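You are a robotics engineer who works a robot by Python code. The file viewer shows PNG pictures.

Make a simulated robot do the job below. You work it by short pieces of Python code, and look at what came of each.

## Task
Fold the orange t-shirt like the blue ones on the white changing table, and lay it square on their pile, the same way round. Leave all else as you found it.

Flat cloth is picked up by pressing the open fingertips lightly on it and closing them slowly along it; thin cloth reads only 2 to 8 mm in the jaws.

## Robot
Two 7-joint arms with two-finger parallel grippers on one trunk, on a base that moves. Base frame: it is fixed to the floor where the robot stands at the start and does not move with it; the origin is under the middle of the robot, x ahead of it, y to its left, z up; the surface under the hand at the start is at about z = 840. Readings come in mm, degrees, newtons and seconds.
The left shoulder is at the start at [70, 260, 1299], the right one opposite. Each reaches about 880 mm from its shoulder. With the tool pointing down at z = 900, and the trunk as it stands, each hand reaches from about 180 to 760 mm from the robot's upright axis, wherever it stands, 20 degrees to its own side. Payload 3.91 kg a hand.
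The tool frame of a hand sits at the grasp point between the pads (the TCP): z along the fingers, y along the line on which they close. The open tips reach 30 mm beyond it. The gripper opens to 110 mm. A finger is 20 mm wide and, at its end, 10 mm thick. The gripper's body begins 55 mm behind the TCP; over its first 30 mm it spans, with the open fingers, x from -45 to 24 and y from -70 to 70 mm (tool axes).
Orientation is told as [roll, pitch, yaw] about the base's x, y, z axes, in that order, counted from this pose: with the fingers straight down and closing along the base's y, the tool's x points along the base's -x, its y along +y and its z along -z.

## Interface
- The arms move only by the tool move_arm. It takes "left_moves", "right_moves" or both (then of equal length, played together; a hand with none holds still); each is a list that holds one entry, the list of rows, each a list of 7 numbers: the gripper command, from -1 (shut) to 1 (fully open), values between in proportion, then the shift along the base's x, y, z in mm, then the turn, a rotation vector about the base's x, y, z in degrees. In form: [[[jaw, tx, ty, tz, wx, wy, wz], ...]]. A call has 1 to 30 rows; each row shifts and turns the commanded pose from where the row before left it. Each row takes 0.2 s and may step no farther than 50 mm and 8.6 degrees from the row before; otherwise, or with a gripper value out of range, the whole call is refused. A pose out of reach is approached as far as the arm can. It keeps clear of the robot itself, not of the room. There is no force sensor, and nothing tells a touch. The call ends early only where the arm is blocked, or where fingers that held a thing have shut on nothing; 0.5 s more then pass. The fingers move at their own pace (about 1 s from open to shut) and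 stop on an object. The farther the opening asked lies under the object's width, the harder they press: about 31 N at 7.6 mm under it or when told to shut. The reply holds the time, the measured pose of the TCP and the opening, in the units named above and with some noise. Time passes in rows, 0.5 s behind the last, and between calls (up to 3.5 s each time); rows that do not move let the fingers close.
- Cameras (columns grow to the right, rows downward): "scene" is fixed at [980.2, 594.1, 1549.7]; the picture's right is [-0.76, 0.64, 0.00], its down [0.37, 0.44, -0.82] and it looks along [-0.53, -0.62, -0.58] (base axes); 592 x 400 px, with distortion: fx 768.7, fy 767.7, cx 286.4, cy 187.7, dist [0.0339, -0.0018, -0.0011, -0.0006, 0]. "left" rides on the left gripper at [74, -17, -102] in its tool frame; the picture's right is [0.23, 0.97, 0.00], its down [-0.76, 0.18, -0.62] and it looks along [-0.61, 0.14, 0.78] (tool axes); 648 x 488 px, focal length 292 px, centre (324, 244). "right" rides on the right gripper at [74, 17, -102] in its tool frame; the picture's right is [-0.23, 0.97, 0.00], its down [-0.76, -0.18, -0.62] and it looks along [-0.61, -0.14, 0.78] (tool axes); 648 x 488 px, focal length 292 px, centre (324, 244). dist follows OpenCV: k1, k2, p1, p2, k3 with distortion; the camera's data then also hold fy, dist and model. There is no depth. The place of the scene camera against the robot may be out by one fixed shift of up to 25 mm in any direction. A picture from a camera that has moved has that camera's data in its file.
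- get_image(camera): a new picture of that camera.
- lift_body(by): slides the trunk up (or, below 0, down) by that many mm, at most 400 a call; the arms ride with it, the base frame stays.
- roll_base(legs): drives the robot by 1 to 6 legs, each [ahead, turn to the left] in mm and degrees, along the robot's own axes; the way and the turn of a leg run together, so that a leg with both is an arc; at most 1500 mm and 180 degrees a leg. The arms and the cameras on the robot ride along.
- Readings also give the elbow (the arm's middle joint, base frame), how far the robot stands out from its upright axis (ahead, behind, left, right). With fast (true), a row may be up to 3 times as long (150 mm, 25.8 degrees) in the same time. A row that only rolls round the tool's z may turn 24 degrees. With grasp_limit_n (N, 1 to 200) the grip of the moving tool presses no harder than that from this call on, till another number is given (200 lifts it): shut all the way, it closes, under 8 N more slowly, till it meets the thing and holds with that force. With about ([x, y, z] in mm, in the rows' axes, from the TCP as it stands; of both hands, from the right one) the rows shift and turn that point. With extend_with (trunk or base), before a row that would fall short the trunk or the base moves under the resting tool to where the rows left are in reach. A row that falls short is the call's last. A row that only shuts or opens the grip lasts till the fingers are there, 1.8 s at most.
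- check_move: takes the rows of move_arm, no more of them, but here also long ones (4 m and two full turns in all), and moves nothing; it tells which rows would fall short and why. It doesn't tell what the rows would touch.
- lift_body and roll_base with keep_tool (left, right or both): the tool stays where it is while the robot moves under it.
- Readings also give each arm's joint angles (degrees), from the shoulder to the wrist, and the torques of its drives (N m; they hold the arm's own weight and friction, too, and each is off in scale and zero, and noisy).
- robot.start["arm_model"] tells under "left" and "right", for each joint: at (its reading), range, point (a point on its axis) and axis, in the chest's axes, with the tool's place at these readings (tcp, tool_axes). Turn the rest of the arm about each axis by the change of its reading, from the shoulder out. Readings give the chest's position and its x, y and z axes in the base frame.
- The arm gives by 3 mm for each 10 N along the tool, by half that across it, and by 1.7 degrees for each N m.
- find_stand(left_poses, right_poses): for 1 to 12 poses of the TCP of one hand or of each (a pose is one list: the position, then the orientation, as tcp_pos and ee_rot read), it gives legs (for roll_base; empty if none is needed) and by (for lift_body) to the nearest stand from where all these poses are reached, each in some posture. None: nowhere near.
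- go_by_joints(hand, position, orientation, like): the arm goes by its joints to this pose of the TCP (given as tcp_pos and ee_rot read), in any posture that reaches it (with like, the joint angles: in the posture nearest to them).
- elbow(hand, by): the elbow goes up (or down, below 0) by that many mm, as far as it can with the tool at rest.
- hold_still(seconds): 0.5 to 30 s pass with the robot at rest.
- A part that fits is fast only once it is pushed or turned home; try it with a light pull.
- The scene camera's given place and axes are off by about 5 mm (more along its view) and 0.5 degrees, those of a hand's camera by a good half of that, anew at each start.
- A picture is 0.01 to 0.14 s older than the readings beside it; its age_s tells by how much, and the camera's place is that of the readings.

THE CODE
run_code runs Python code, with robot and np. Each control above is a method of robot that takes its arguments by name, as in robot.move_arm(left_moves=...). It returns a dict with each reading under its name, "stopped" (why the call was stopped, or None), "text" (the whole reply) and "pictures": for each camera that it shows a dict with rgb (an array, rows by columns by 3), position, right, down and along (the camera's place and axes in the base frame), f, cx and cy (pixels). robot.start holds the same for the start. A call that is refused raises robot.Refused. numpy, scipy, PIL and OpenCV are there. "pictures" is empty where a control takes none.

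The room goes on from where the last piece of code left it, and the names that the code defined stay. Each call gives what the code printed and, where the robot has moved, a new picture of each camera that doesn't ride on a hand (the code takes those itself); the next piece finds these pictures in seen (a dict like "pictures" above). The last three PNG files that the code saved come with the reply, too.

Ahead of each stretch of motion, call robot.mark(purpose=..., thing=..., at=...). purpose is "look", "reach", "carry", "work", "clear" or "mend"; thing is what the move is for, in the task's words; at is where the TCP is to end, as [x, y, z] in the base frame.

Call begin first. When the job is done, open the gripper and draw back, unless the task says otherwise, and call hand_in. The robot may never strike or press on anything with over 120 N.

Request:
begin()

```text
The code runs in /workdir/runs/start0.
t: 0.0
left_tcp_pos: [372.3, 105.2, 995.2]
left_ee_rot: [0.0, 0.0, 0.0]
left_gripper_width: 110.0
left_joint angles: [102.9, 10.4, -116.7, 128.4, -63.1, -4.4, -156.1]
left_joint torques: [16.83, 0.68, 6.31, -3.01, 0.02, -0.11, 0.04]
left_elbow: [441.0, 301.0, 1370.0]
right_tcp_pos: [419.4, -279.9, 1031.1]
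right_ee_rot: [0.1, 0.2, 0.2]
right_gripper_width: 110.0
right_joint angles: [95.8, 44.8, -98.8, 127.8, -83.7, 0.5, 172.5]
right_joint torques: [18.74, -1.04, 7.46, 0.8, 0.0, -0.14, -0.01]
right_elbow: [359.0, -505.0, 1324.0]
trunk travel left (down, up): [-809.0, 131.0]
robot x, y, heading: [2.7, 2.1, -0.0]
stands out: [510.0, 280.0, 380.0, 580.0]
chest position: [0.2, -0.1, 1299.1]
chest axes: [[1.0, 0.0, -0.0002], [0.0, 1.0, 0.0001], [0.0002, -0.0001, 1.0]]
at 0 s; pictures: scene
```

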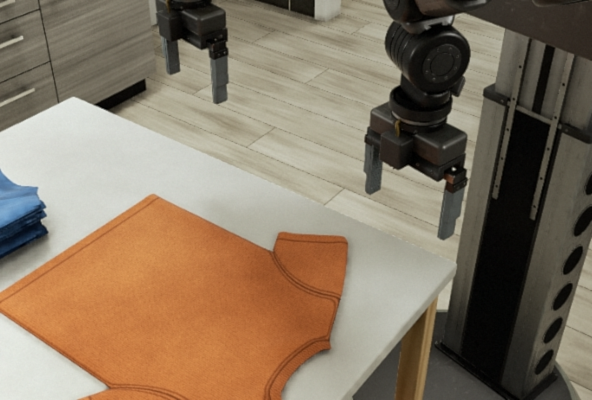

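```python
from PIL import Image
import cv2, json
print(robot.start.keys())
def show(p,name,s=2):
    im=Image.fromarray(p['rgb']); im=im.resize((im.width*s,im.height*s),Image.LANCZOS); im.save(name)
P={}
for c in ['scene','left','right']:
    r=robot.get_image(camera=c)
    p=r['pictures'][c]; P[c]=p
    print(c,{k:v for k,v in p.items() if k!='rgb'})
    show(p,c+'.png')
print(r['text'])
print(robot.start['arm_model'])
```

```text
dict_keys(['stopped', 'text', 't', 'left_tcp_pos', 'left_ee_rot', 'left_gripper_width', 'left_joint angles', 'left_joint torques', 'left_elbow', 'right_tcp_pos', 'right_ee_rot', 'right_gripper_width', 'right_joint angles', 'right_joint torques', 'right_elbow', 'trunk travel left (down, up)', 'robot x, y, heading', 'stands out', 'chest position', 'chest axes', 'pictures', 'arm_model'])
scene {'position': array([ 980.2,  594.1, 1549.7]), 'right': array([-0.7645,  0.6446,  0.    ]), 'down': array([ 0.3727,  0.442 , -0.8159]), 'along': array([-0.526 , -0.6238, -0.5781]), 'f': 768.7, 'cx': 286.4, 'cy': 187.7, 'fy': 767.7, 'dist': array([ 0.0339, -0.0018, -0.0011, -0.0006,  0.    ]), 'model': 'radial', 'age_s': 0.091}
left {'position': array([ 298.1,   88.3, 1097.4]), 'right': array([-0.2269,  0.9739,  0.0018]), 'down': array([0.7627, 0.1767, 0.6221]), 'along': array([ 0.6056,  0.1425, -0.783 ]), 'f': 292.3, 'cx': 324.0, 'cy': 244.0, 'age_s': 0.018}
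right {'position': array([ 346.5, -263.5, 1133.6]), 'right': array([0.2249, 0.9743, 0.0025]), 'down': array([ 0.7643, -0.1781,  0.6197]), 'along': array([ 0.6043, -0.1376, -0.7848]), 'f': 292.3, 'cx': 324.0, 'cy': 244.0, 'age_s': 0.045}
taken
{'left': {'at': [102.88, 10.41, -116.68, 128.39, -63.1, -4.42, -156.07], 'range': [[-66.0, 170.0], [-23.0, 147.0], [-147.0, 147.0], [2.0, 144.0], [-84.0, 84.0], [-115.0, 115.0], [-172.0, 172.0]], 'point': [[69.8, 187.9, 0.1], [69.8, 260.3, 0.1], [178.6, 280.8, 25.0], [440.5, 301.4, 70.6], [377.5, 102.9, -36.4], [372.0, 105.4, -113.7], [372.0, 105.4, -168.7]], 'axis': [[0.0, -1.0, 0.0001], [-0.2231, 0.0001, 0.9748], [-0.9588, -0.1806, -0.2194], [0.1203, 0.4415, -0.8892], [-0.9114, 0.4042, 0.0774], [0.4054, 0.9141, 0.0], [0.0004, -0.0002, 1.0]], 'slides': [False, False, False, False, False, False, False], 'tcp': [371.9, 105.4, -303.7], 'tool_axes': [[-1.0, -0.0002, 0.0004], [-0.0002, 1.0, 0.0002], [-0.0004, 0.0002, -1.0]]}, 'right': {'at': [95.77, 44.85, -98.75, 127.83, -83.69, 0.52, 172.54], 'range': [[-66.0, 170.0], [-23.0, 147.0], [-147.0, 147.0], [2.0, 144.0], [-84.0, 84.0], [-115.0, 115.0], [-172.0, 172.0]], 'point': [[69.8, -187.7, 0.1], [69.8, -260.0, 0.1], [149.8, -340.1, 8.2], [358.7, -505.1, 24.6], [418.9, -280.3, -0.2], [419.5, -280.2, -77.8], [419.3, -280.1, -132.8]], 'axis': [[0.0, -1.0, 0.0001], [0.1007, -0.0001, -0.9949], [0.7054, -0.7052, 0.0715], [0.0072, 0.108, 0.9941], [0.9918, -0.1272, 0.0066], [0.1272, 0.9919, 0.002], [-0.0023, 0.0023, -1.0]], 'slides': [False, False, False, False, False, False, False], 'tcp': [419.0, -279.8, -267.8], 'tool_axes': [[-1.0, -0.0026, 0.0023], [-0.0026, 1.0, 0.0023], [-0.0023, 0.0023, -1.0]]}}
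at 0 s; pictures: scene.png, left.png, right.png
```

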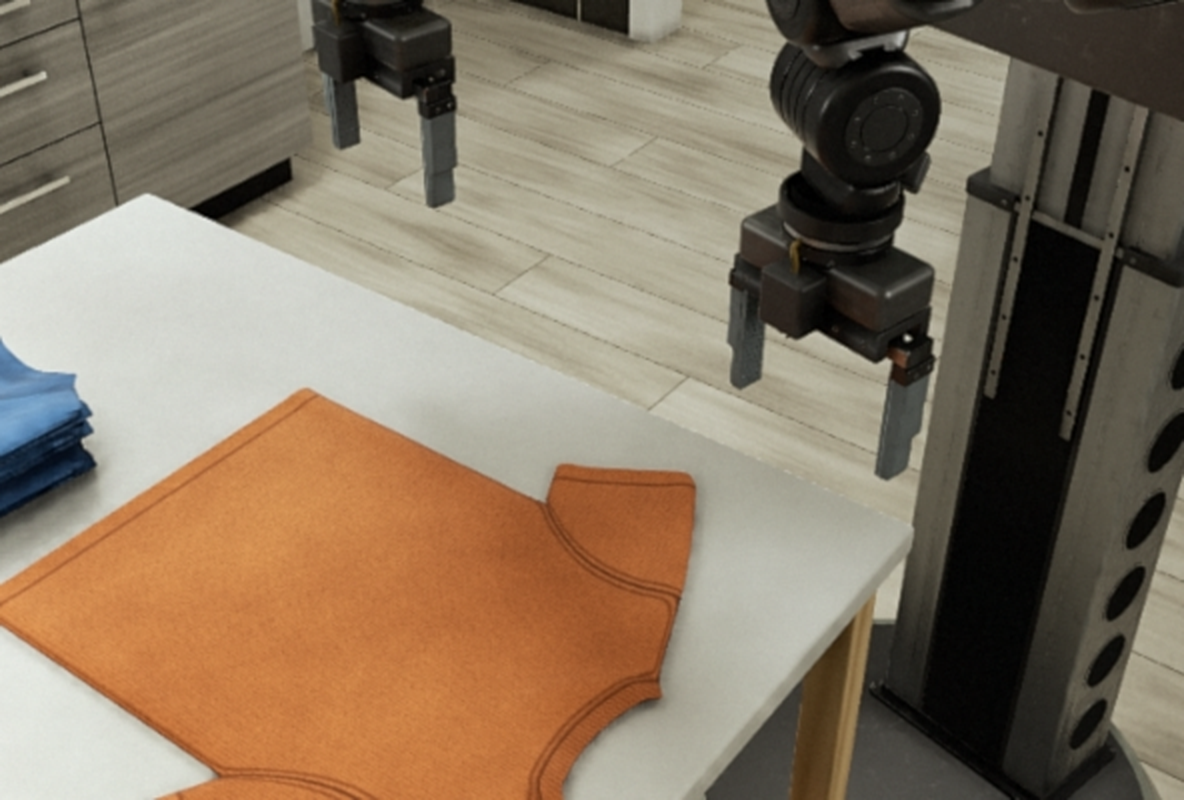

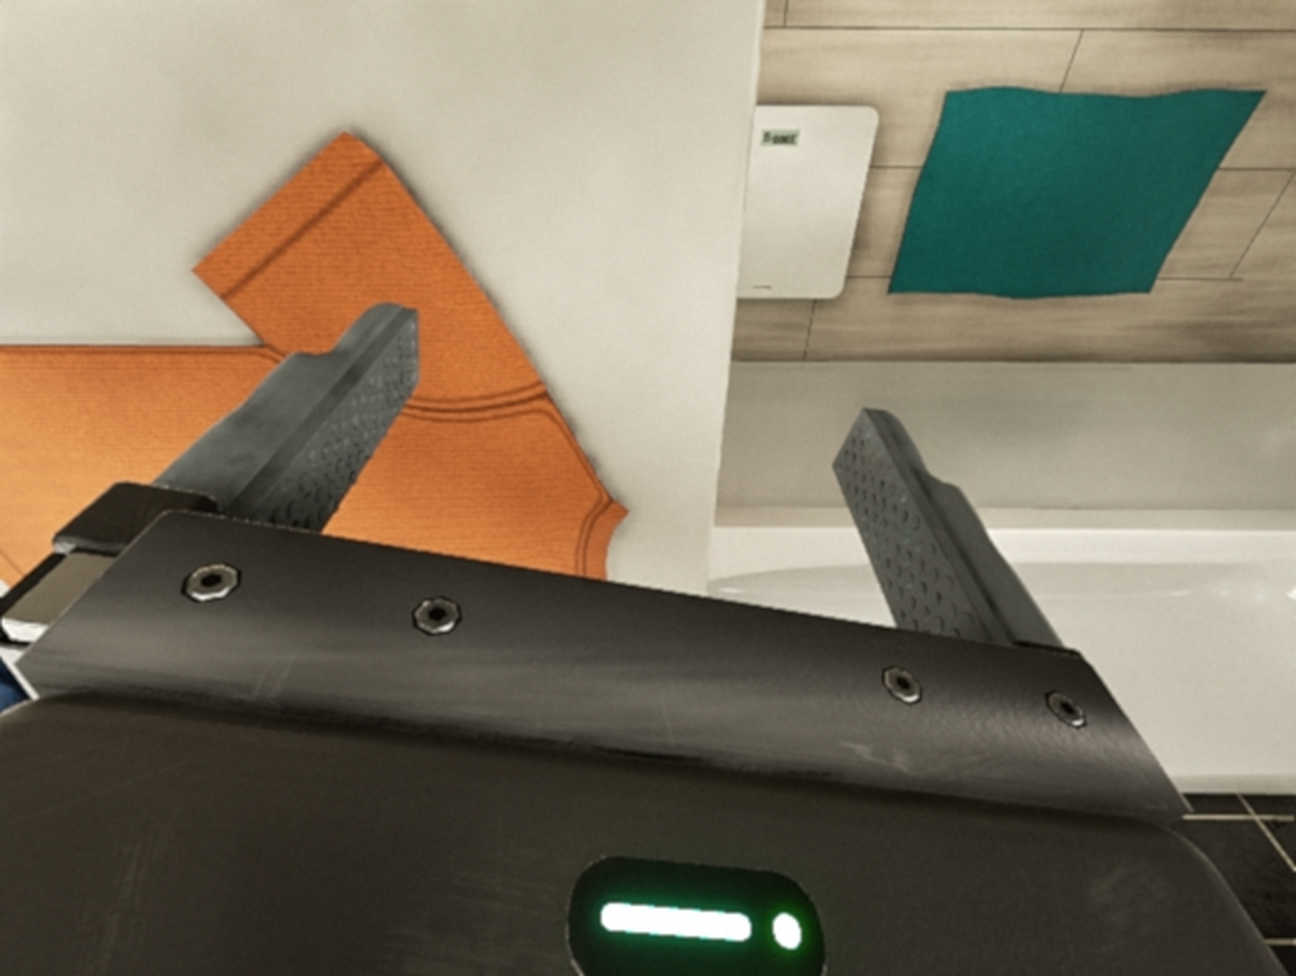

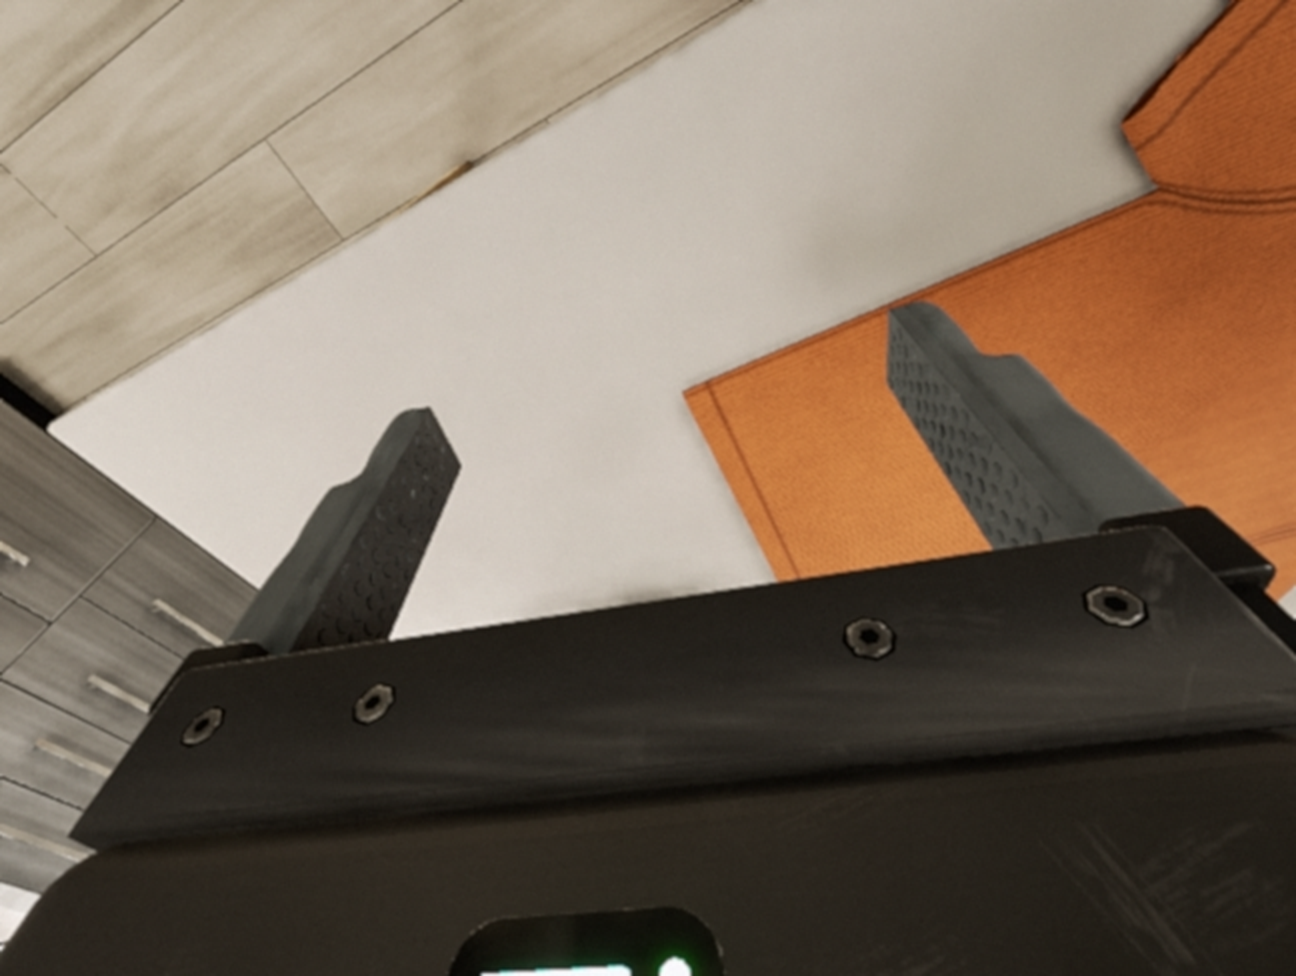

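```python
def proj(p,X):
    X=np.asarray(X,float); d=X-p['position']
    x=d@p['right']; y=d@p['down']; z=d@p['along']
    z=np.where(z>1e-3,z,np.nan)
    a=x/z;b=y/z
    if 'dist' in p:
        k1,k2,p1,p2,k3=p['dist']; r2=a*a+b*b
        g=1+k1*r2+k2*r2**2+k3*r2**3
        a,b=a*g+2*p1*a*b+p2*(r2+2*a*a), b*g+p1*(r2+2*b*b)+2*p2*a*b
    return np.stack([p['cx']+p['f']*a,p['cy']+p.get('fy',p['f'])*b],-1)
def ray(p,u,v):
    a=(u-p['cx'])/p['f']; b=(v-p['cy'])/p.get('fy',p['f'])
    if 'dist' in p:
        K=np.array([[p['f'],0,p['cx']],[0,p['fy'],p['cy']],[0,0,1]])
        a,b=cv2.undistortPoints(np.array([[[u,v]]],float),K,p['dist'])[0,0]
    d=a*p['right']+b*p['down']+p['along']; return d/np.linalg.norm(d)
def hit(p,u,v,z=840):
    d=ray(p,u,v); return p['position']+d*(z-p['position'][2])/d[2]
def tri(obs):
    A=np.zeros((3,3));b=np.zeros(3)
    for p,u,v in obs:
        d=ray(p,u,v); M=np.eye(3)-np.outer(d,d); A+=M; b+=M@p['position']
    X=np.linalg.solve(A,b)
    return X,[np.round(proj(p,X)-[u,v],1) for p,u,v in obs]
def rect(p,z=840,xr=(200,950),yr=(-650,350),s=1.2,grid=True):
    # up = +x, left=+y
    xs=np.arange(xr[1],xr[0],-1/s); ys=np.arange(yr[1],yr[0],-1/s)
    Y,X=np.meshgrid(ys,xs)
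    uv=proj(p,np.stack([X,Y,np.full_like(X,z)],-1)); uv=np.nan_to_num(uv,nan=-10).astype(np.float32)
    im=cv2.remap(p['rgb'],uv[...,0],uv[...,1],cv2.INTER_CUBIC)
    im=np.ascontiguousarray(im)
    if grid:
        ov=im.copy()
        for x in range(int(np.ceil(xr[0]/50)*50),xr[1],50):
            r=int(round((xr[1]-x)*s)); cv2.line(ov,(0,r),(im.shape[1],r),(0,255,255) if x%100==0 else (120,200,120),1)
        for y in range(int(np.ceil(yr[0]/50)*50),yr[1],50):
            c=int(round((yr[1]-y)*s)); cv2.line(ov,(c,0),(c,im.shape[0]),(0,255,255) if y%100==0 else (120,200,120),1)
        im=cv2.addWeighted(ov,0.35,im,0.65,0)
        for x in range(int(np.ceil(xr[0]/50)*50),xr[1],50):
            cv2.putText(im,str(x),(2,int((xr[1]-x)*s)-2),0,0.4,(255,0,0),1)
        for y in range(int(np.ceil(yr[0]/50)*50),yr[1],50):
            cv2.putText(im,str(y),(int((yr[1]-y)*s)+2,12),0,0.4,(255,0,0),1)
    return im
for c in P: Image.fromarray(rect(P[c])).save('r_'+c+'.png')
S,L,R=P['scene'],P['left'],P['right']
print('hem near',tri([(S,307/2,388/2),(R,683/2,392/2)]))
print('armpit near',tri([(S,546/2,503/2),(R,1157/2,189/2),(L,263/2,345/2)]))
print('sleeve lo',tri([(S,558/2,464/2),(R,1122/2,124/2),(L,193/2,270/2)]))
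print('sleeve hi',tri([(S,694/2,474/2),(L,346/2,132/2)]))
print('neck',tri([(S,661/2,698/2),(L,628/2,513/2)]))
print('tablecorner',tri([(S,148/2,194/2),(R,47/2,428/2)]))
```

```text
hem near (array([ 508.80370737, -281.90859737,  846.34589554]), [array([2. , 0.7]), array([-1.5,  2.6])])
armpit near (array([453.06236954, -56.82679621, 846.26388693]), [array([ 1.7, -0.6]), array([-3.4,  0.3]), array([0.8, 2.5])])
sleeve lo (array([422.01828377, -79.87717061, 849.53763936]), [array([2.1, 0.5]), array([-2.5,  0.6]), array([-1.8,  2.4])])
sleeve hi (array([353.71838109, -12.51500607, 847.27215598]), [array([ 0.1, -0. ]), array([-0.1,  0. ])])
neck (array([516.06389936, 127.66993639, 842.17519036]), [array([ 0. , -0.1]), array([-0., -0.])])
tablecorner (array([ 450.74776713, -658.97874416,  837.68462923]), [array([1.1, 1.5]), array([-2.6,  2.2])])
at 0 s; pictures: r_scene.png, r_left.png, r_right.png
```

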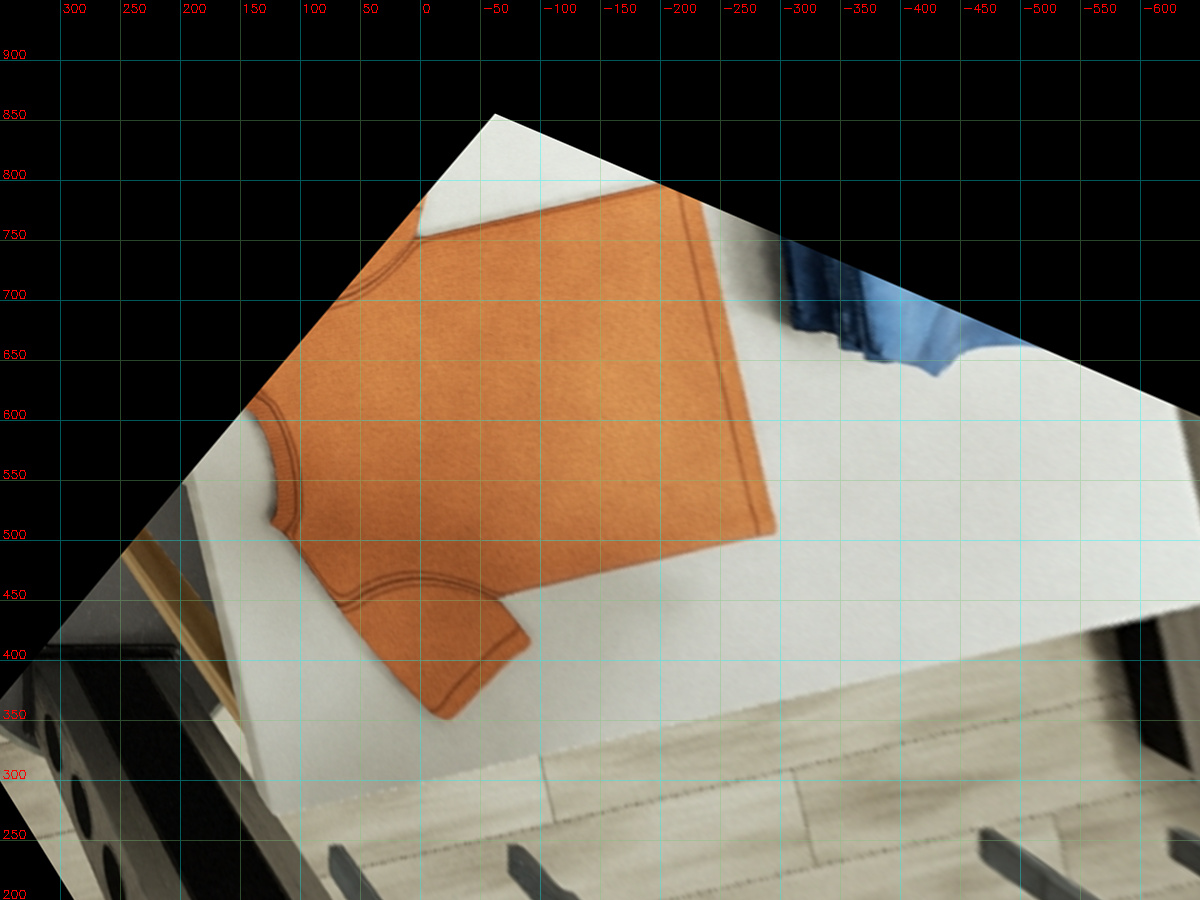

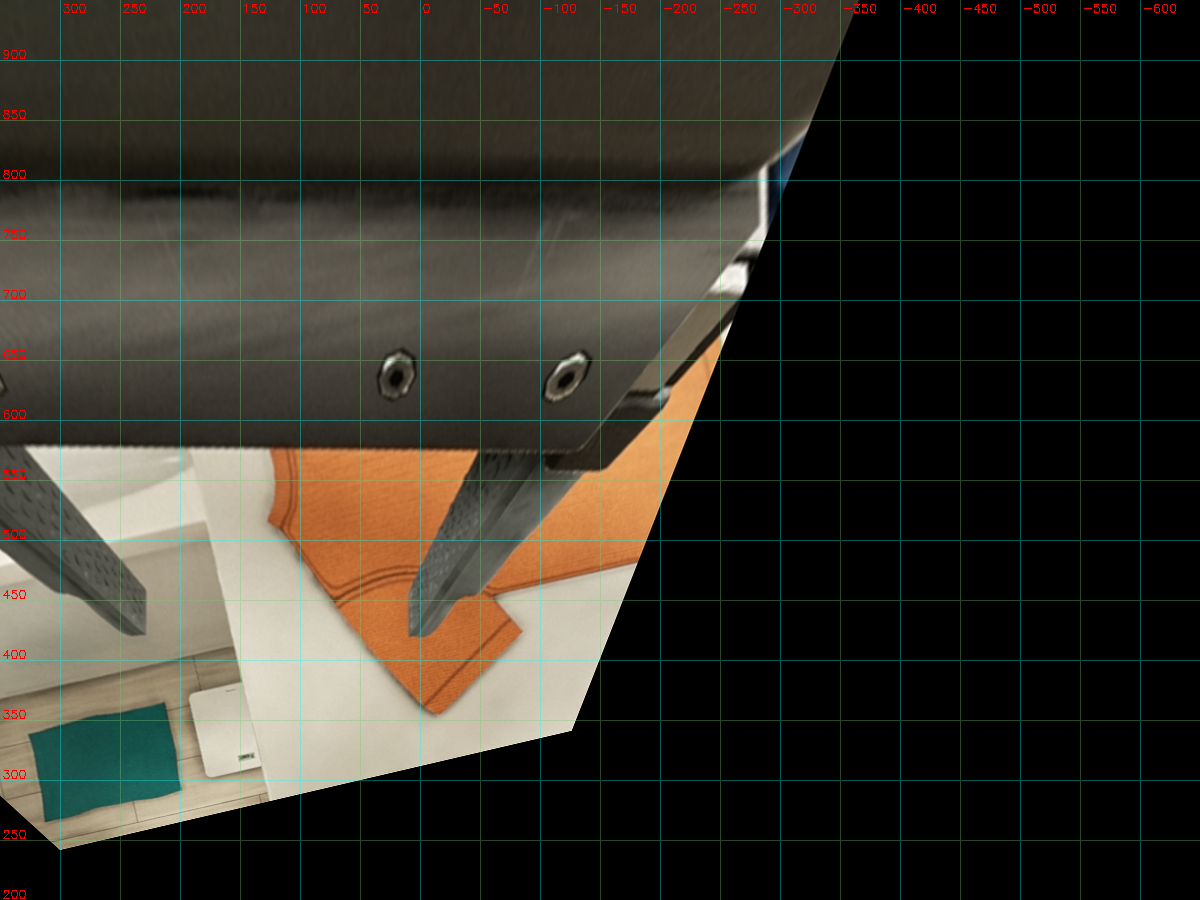

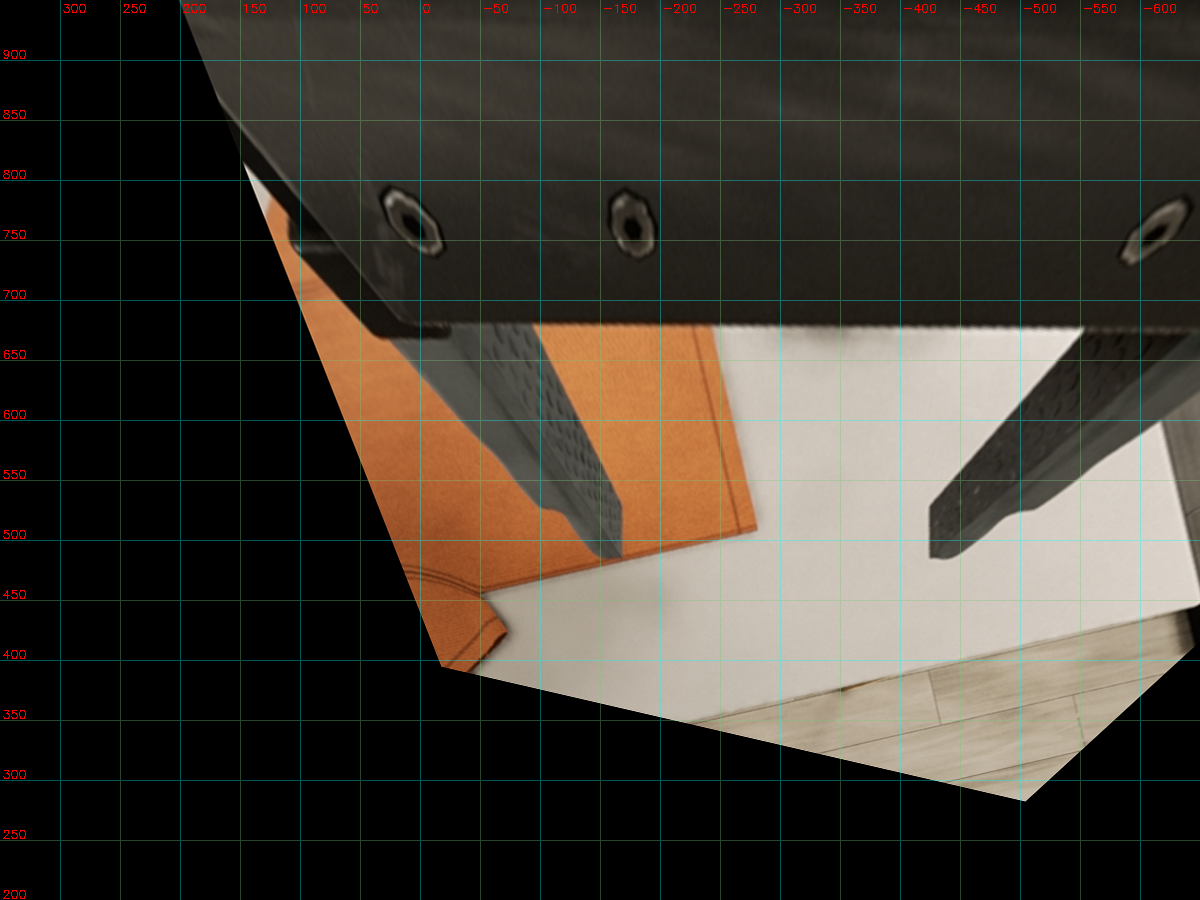

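```python
from scipy.spatial.transform import Rotation as Rot
im=Image.fromarray(S['rgb']).crop((0,150,100,280)).resize((800,1040),Image.LANCZOS); im.save('pile_scene.png')
st=dict(robot.start)
def upd(r):
    for k,v in r.items():
        if k not in('pictures',): st[k]=v
    return r
print(robot.check_move(right_moves=[[[1,170,-70,60,0,0,12]]])['text'])
print(robot.check_move(left_moves=[[[1,300,-20,-120,0,0,12]],])['text'])
print(robot.check_move(left_moves=[[[1,420,-20,-125,0,0,12]],])['text'])
```

```text
every row is in reach
left hand would fall short: row 1 (row 1: joint 3, 7 at its end (1 is at the shoulder); short by 118.0 mm and 3.0 degrees; another posture of the arm reaches the last pose; with extend_with the robot looks for a place from which the rows are in reach)
left hand would fall short: row 1 (row 1: joint 3, 7 at its end (1 is at the shoulder); short by 257.0 mm and 7.0 degrees; no clear posture reaches the last pose from here; it does with the base 200.0 mm ahead and 0.0 to the left; with extend_with the robot looks for a place from which the rows are in reach)
at 0 s; pictures: scene, pile_scene.png
```

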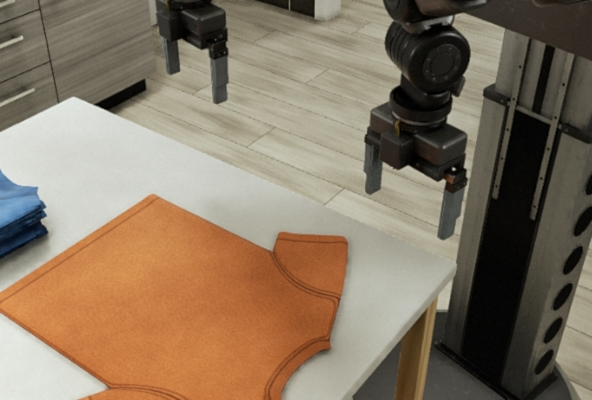

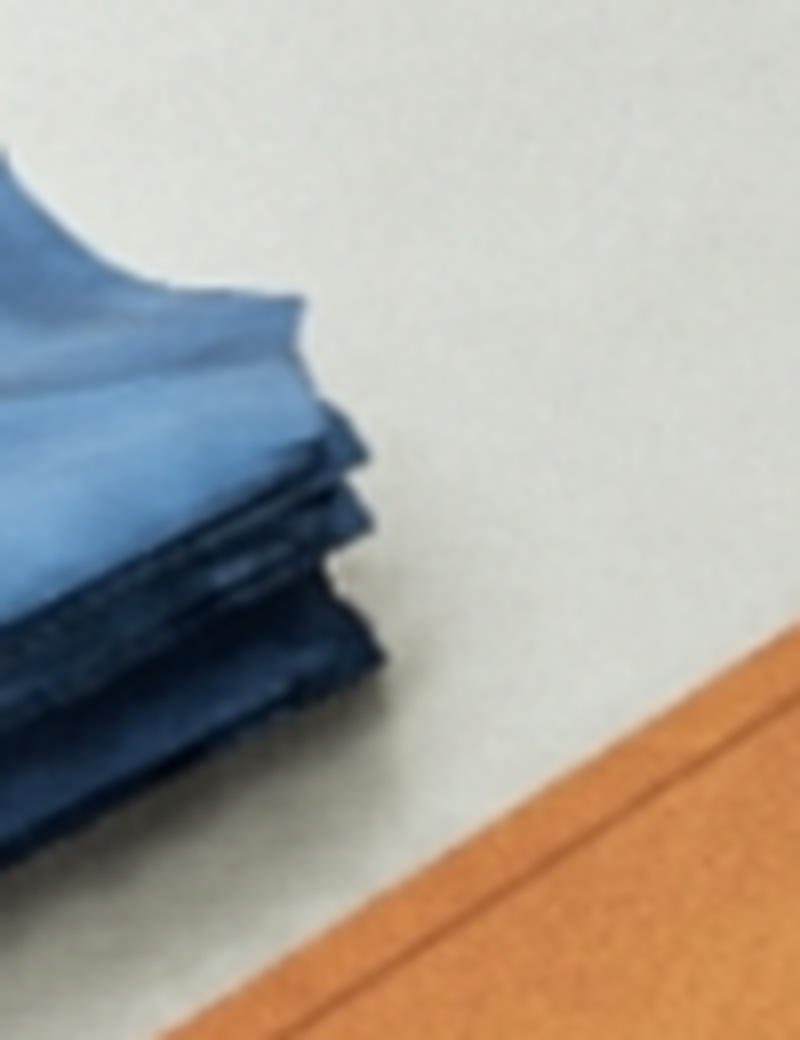

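```python
def Rm(rpy): return Rot.from_euler('xyz',rpy,degrees=True)
cmd={'left':[np.array(st['left_tcp_pos'],float),Rm(st['left_ee_rot']),1.0],'right':[np.array(st['right_tcp_pos'],float),Rm(st['right_ee_rot']),1.0]}
def rows_from(start,poses):
    p,Rr=start[0].copy(),start[1]; rows=[]
    for q,Q,j in poses:
        q=np.asarray(q,float)
        rows.append([float(j),*map(float,q-p),*map(float,(Q*Rr.inv()).as_rotvec(degrees=True))]); p,Rr=q,Q
    return rows
def line(a,b,n,ease=True):
    out=[]
    rv=(b[1]*a[1].inv()).as_rotvec()
    for i in range(1,n+1):
        t=i/n
        if ease: t=0.5*t+0.5*(3*t*t-2*t**3)
        out.append([np.asarray(a[0])*(1-t)+np.asarray(b[0],float)*t,Rot.from_rotvec(rv*t)*a[1],a[2]*(1-t)+b[2]*t])
    return out
def brief(r):
    print('t',r.get('t'),'stopped',r['stopped'])
    for h in('left','right'):
        print(h,r[h+'_tcp_pos'],r[h+'_ee_rot'],'w',r[h+'_gripper_width'],'q',r[h+'_joint angles'],'tau',r[h+'_joint torques'])
    print('base',r['robot x, y, heading'],'chest',r['chest position'])
def play(left=None,right=None,check=False,**kw):
    a={}
    if left: a['left_moves']=[rows_from(cmd['left'],left)]
    if right: a['right_moves']=[rows_from(cmd['right'],right)]
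    if check:
        print(robot.check_move(**a)['text']); return
    r=upd(robot.move_arm(**a,**kw))
    if left: cmd['left']=list(left[-1])
    if right: cmd['right']=list(right[-1])
    brief(r)
    return r
def pic(c,name=None,s=2):
    p=robot.get_image(camera=c)['pictures'][c]
    if name: show(p,name,s)
    return p
tgt=[np.array([660,-370,1060.]),Rm([0,-10,0]),1]
path=line(cmd['right'],tgt,8)
play(right=path,check=True)
```

```text
every row is in reach
at 0 s; pictures: scene
```

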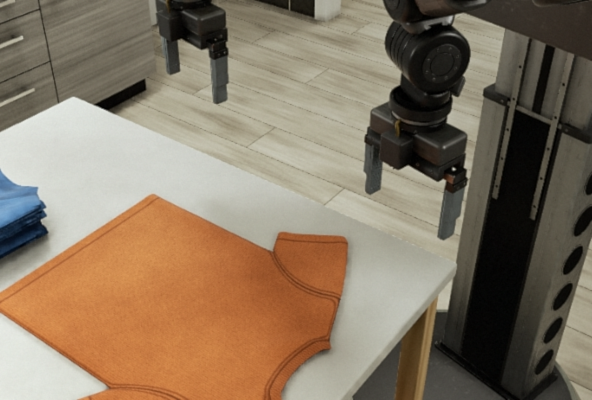

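```python
robot.mark(purpose='look',thing='pile of blue t-shirts',at=[660,-370,1060])
play(right=path)
R1=pic('right','R1.png')
Image.fromarray(rect(R1,z=890,xr=(600,1000),yr=(-650,-150),s=2.2)).save('R1r.png')
```

```text
t 2.1 stopped None
left [372.6, 105.2, 995.0] [0.0, 0.0, 0.0] w 110.0 q [102.9, 10.4, -116.6, 128.4, -63.1, -4.3, -156.1] tau [16.44, 1.17, 5.89, -3.11, 0.02, -0.13, -0.05]
right [660.3, -369.9, 1059.8] [0.1, -9.8, 0.1] w 110.0 q [104.6, 33.5, -118.6, 69.4, -66.7, 12.7, 127.4] tau [26.29, -1.91, 7.12, -1.79, 0.34, -0.36, 0.03]
base [2.7, 2.1, -0.0] chest [0.4, 0.0, 1298.6]
at 2 s; pictures: scene, R1.png, R1r.png
```

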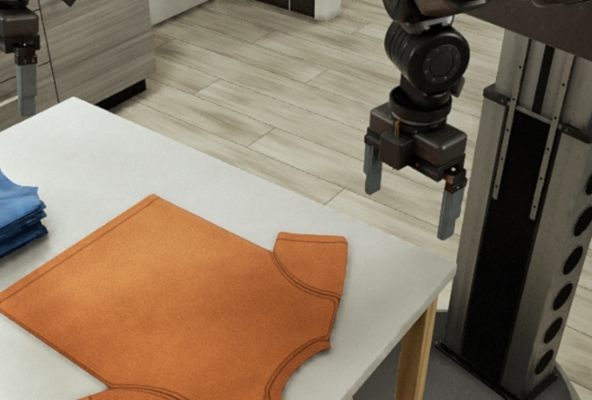

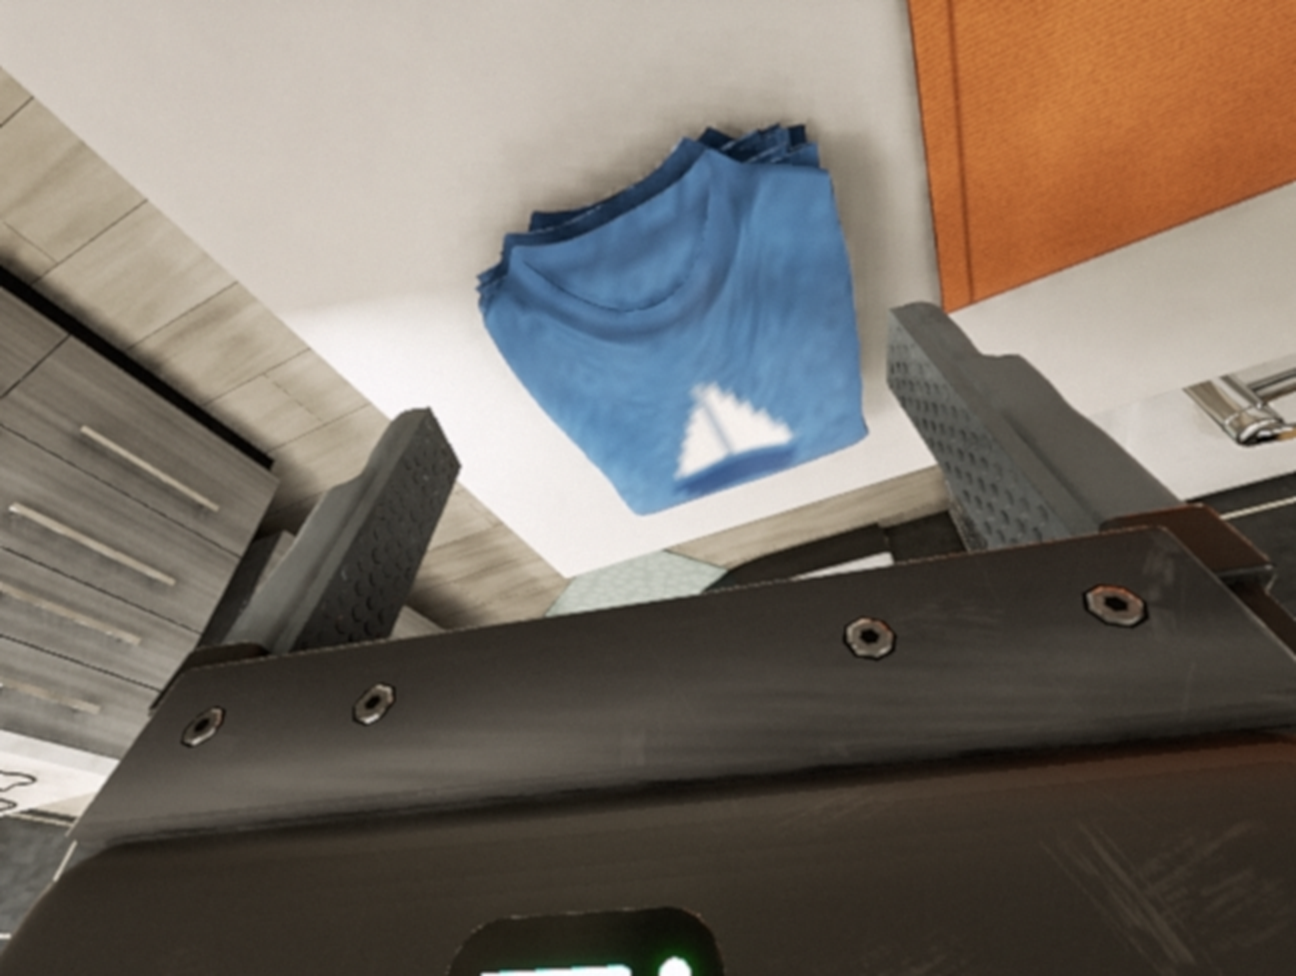

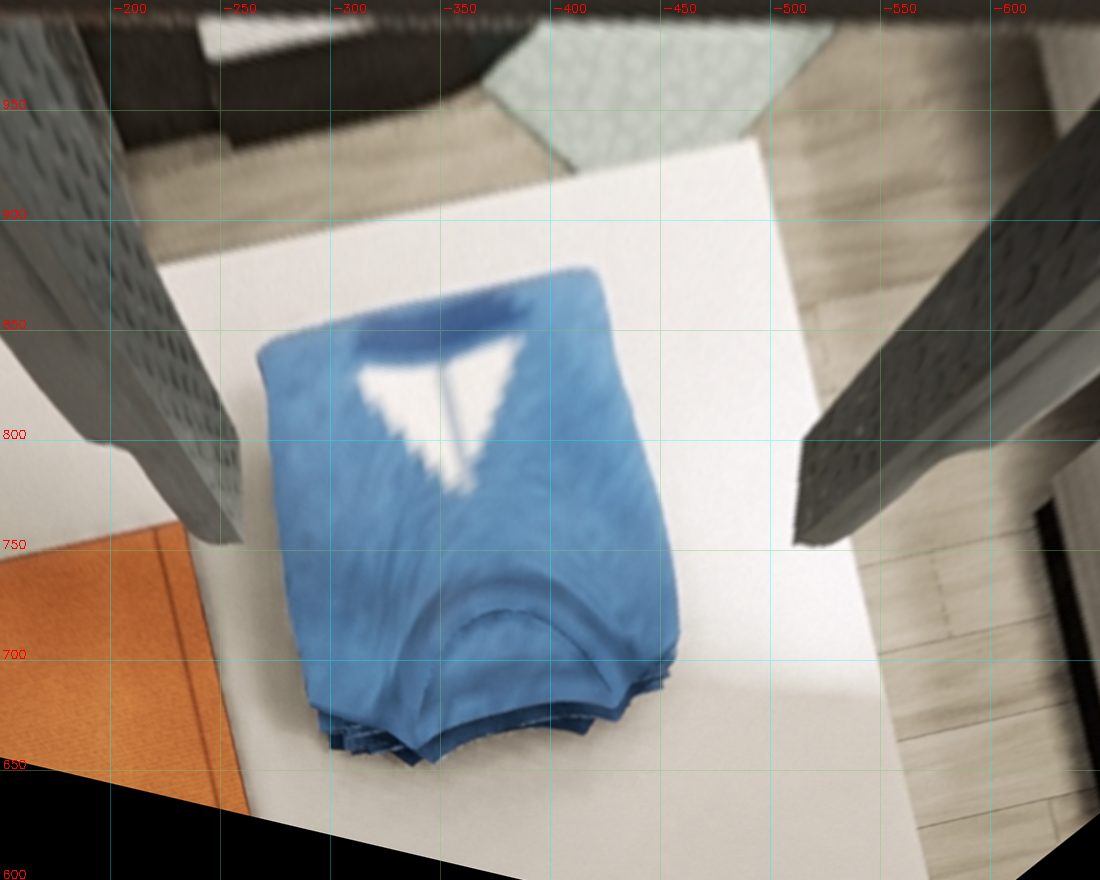

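```python
Image.fromarray(R1['rgb']).crop((225,45,445,270)).resize((1100,1125),Image.LANCZOS).save('a.png')
print('top neck',tri([(S,303/8-.5,150+298/8-.5),(R1,690/2-.5,139/2-.5)]))
print('bottom corner',tri([(S,385/8-.5,150+660/8-.5),(R1,805/2-.5,125/2-.5)]))
for z in (836,840,844,848):
    print(z,'far hem',hit(R1,946/2-.5,313/2-.5,z).round(1),'tablecorner',hit(R1,568/2,577/2,z).round(1), 'armpit L',hit(L,263/2-.5,345/2-.5,z).round(1),'armpit R',hit(R,1157/2-.5,189/2-.5,z).round(1))
Image.fromarray(rect(R1,z=842,xr=(550,1050),yr=(-650,50),s=1.7)).save('b.png')
```

```text
top neck (array([ 658.17497084, -347.44080727,  893.52526065]), [array([4. , 0.3]), array([-2. ,  7.8])])
bottom corner (array([ 677.47655597, -293.65559107,  851.61324089]), [array([3.3, 0. ]), array([-1.9,  5.6])])
836 far hem [ 803.  -206.6  836. ] tablecorner [1014.3 -519.8  836. ] armpit L [456.4 -63.4 836. ] armpit R [456.7 -47.1 836. ]
840 far hem [ 800.1 -208.5  840. ] tablecorner [1008.6 -517.6  840. ] armpit L [453.9 -61.1 840. ] armpit R [455.2 -50.  840. ]
844 far hem [ 797.1 -210.4  844. ] tablecorner [1002.9 -515.5  844. ] armpit L [451.5 -58.8 844. ] armpit R [453.7 -52.9 844. ]
848 far hem [ 794.1 -212.3  848. ] tablecorner [ 997.2 -513.4  848. ] armpit L [449.1 -56.4 848. ] armpit R [452.2 -55.8 848. ]
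at 2 s; pictures: a.png, b.png
```

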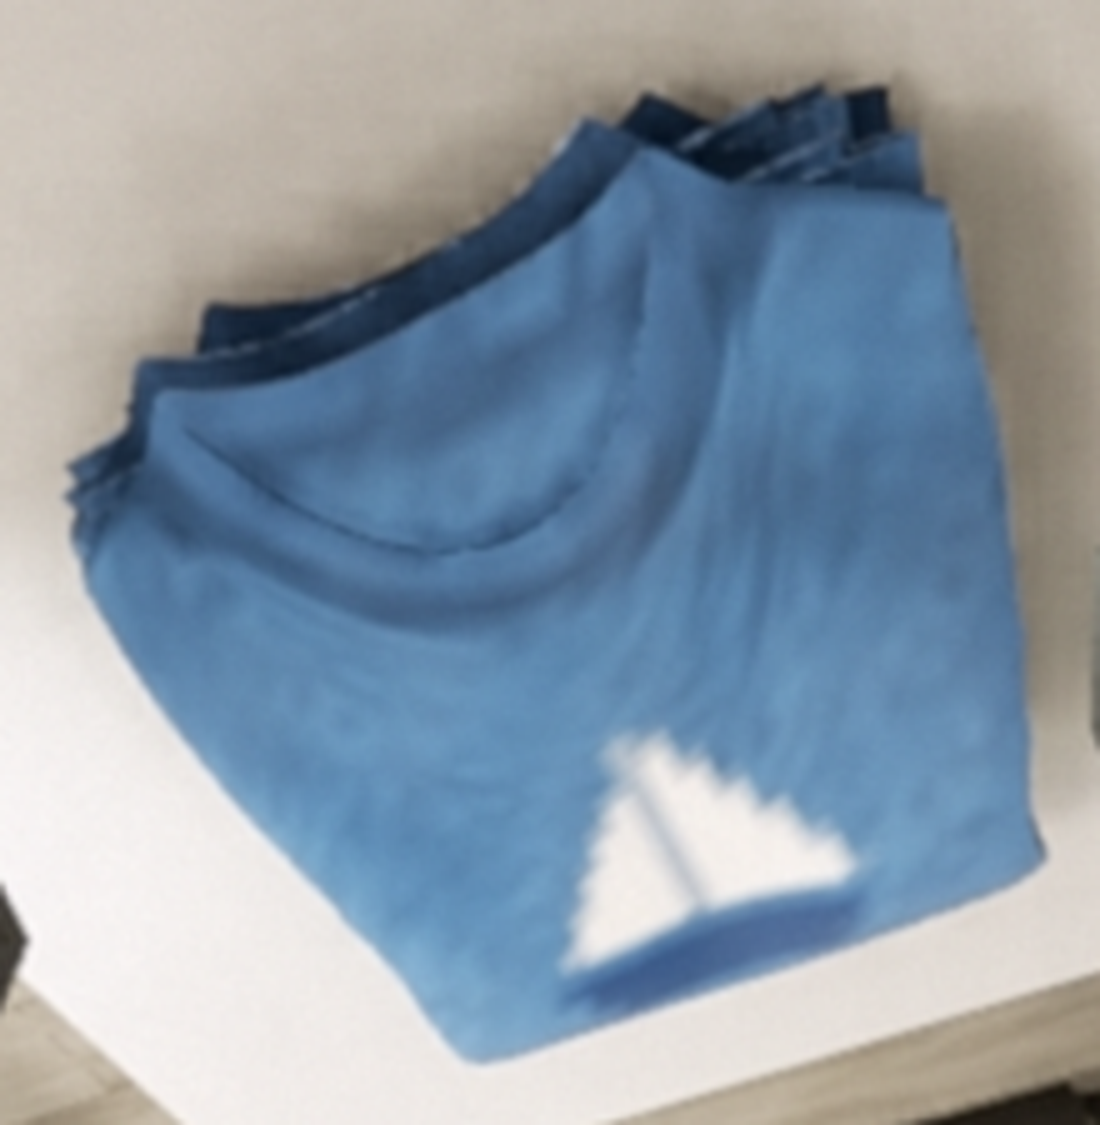

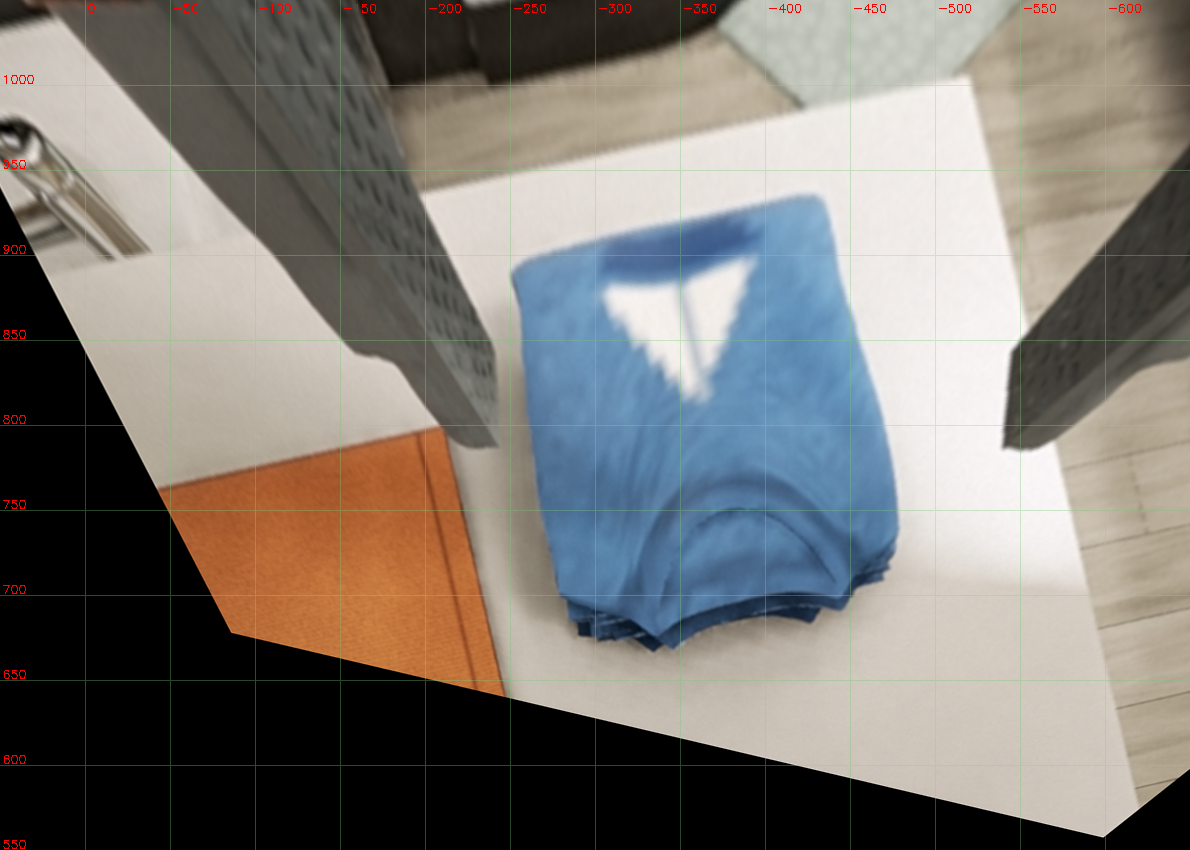

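```python
S1=seen['scene']
ims=[rect(p,z=0,xr=(-1400,1400),yr=(-2000,1000),s=0.2,grid=False) for p in (S1,L,R,R1)]
for im in ims:
    for x in range(-1000,1400,500): cv2.line(im,(0,int((1400-x)*.2)),(600,int((1400-x)*.2)),(0,255,255),1); cv2.putText(im,str(x),(2,int((1400-x)*.2)-2),0,0.4,(255,0,0),1)
    for y in range(-1500,1000,500): cv2.line(im,(int((1000-y)*.2),0),(int((1000-y)*.2),560),(0,255,255),1); cv2.putText(im,str(y),(int((1000-y)*.2)+2,12),0,0.4,(255,0,0),1)
    cv2.circle(im,(200,280),56,(255,0,255),1)
    cv2.polylines(im,[np.array([[(1000-y)*.2,(1400-x)*.2] for x,y in[(278,125),(451,-650),(1006,-516),(833,259)]],np.int32)],True,(255,255,0),1)
Image.fromarray(np.vstack([np.hstack(ims[:2]),np.hstack(ims[2:])])).save('floor.png')
Image.fromarray(S1['rgb']).crop((320,240,592,400)).resize((1360,800),Image.LANCZOS).save('a.png')
Image.fromarray(R['rgb']).crop((130,30,330,130)).resize((1200,600),Image.LANCZOS).save('b.png')
```

```text
at 2 s; pictures: floor.png, a.png, b.png
```

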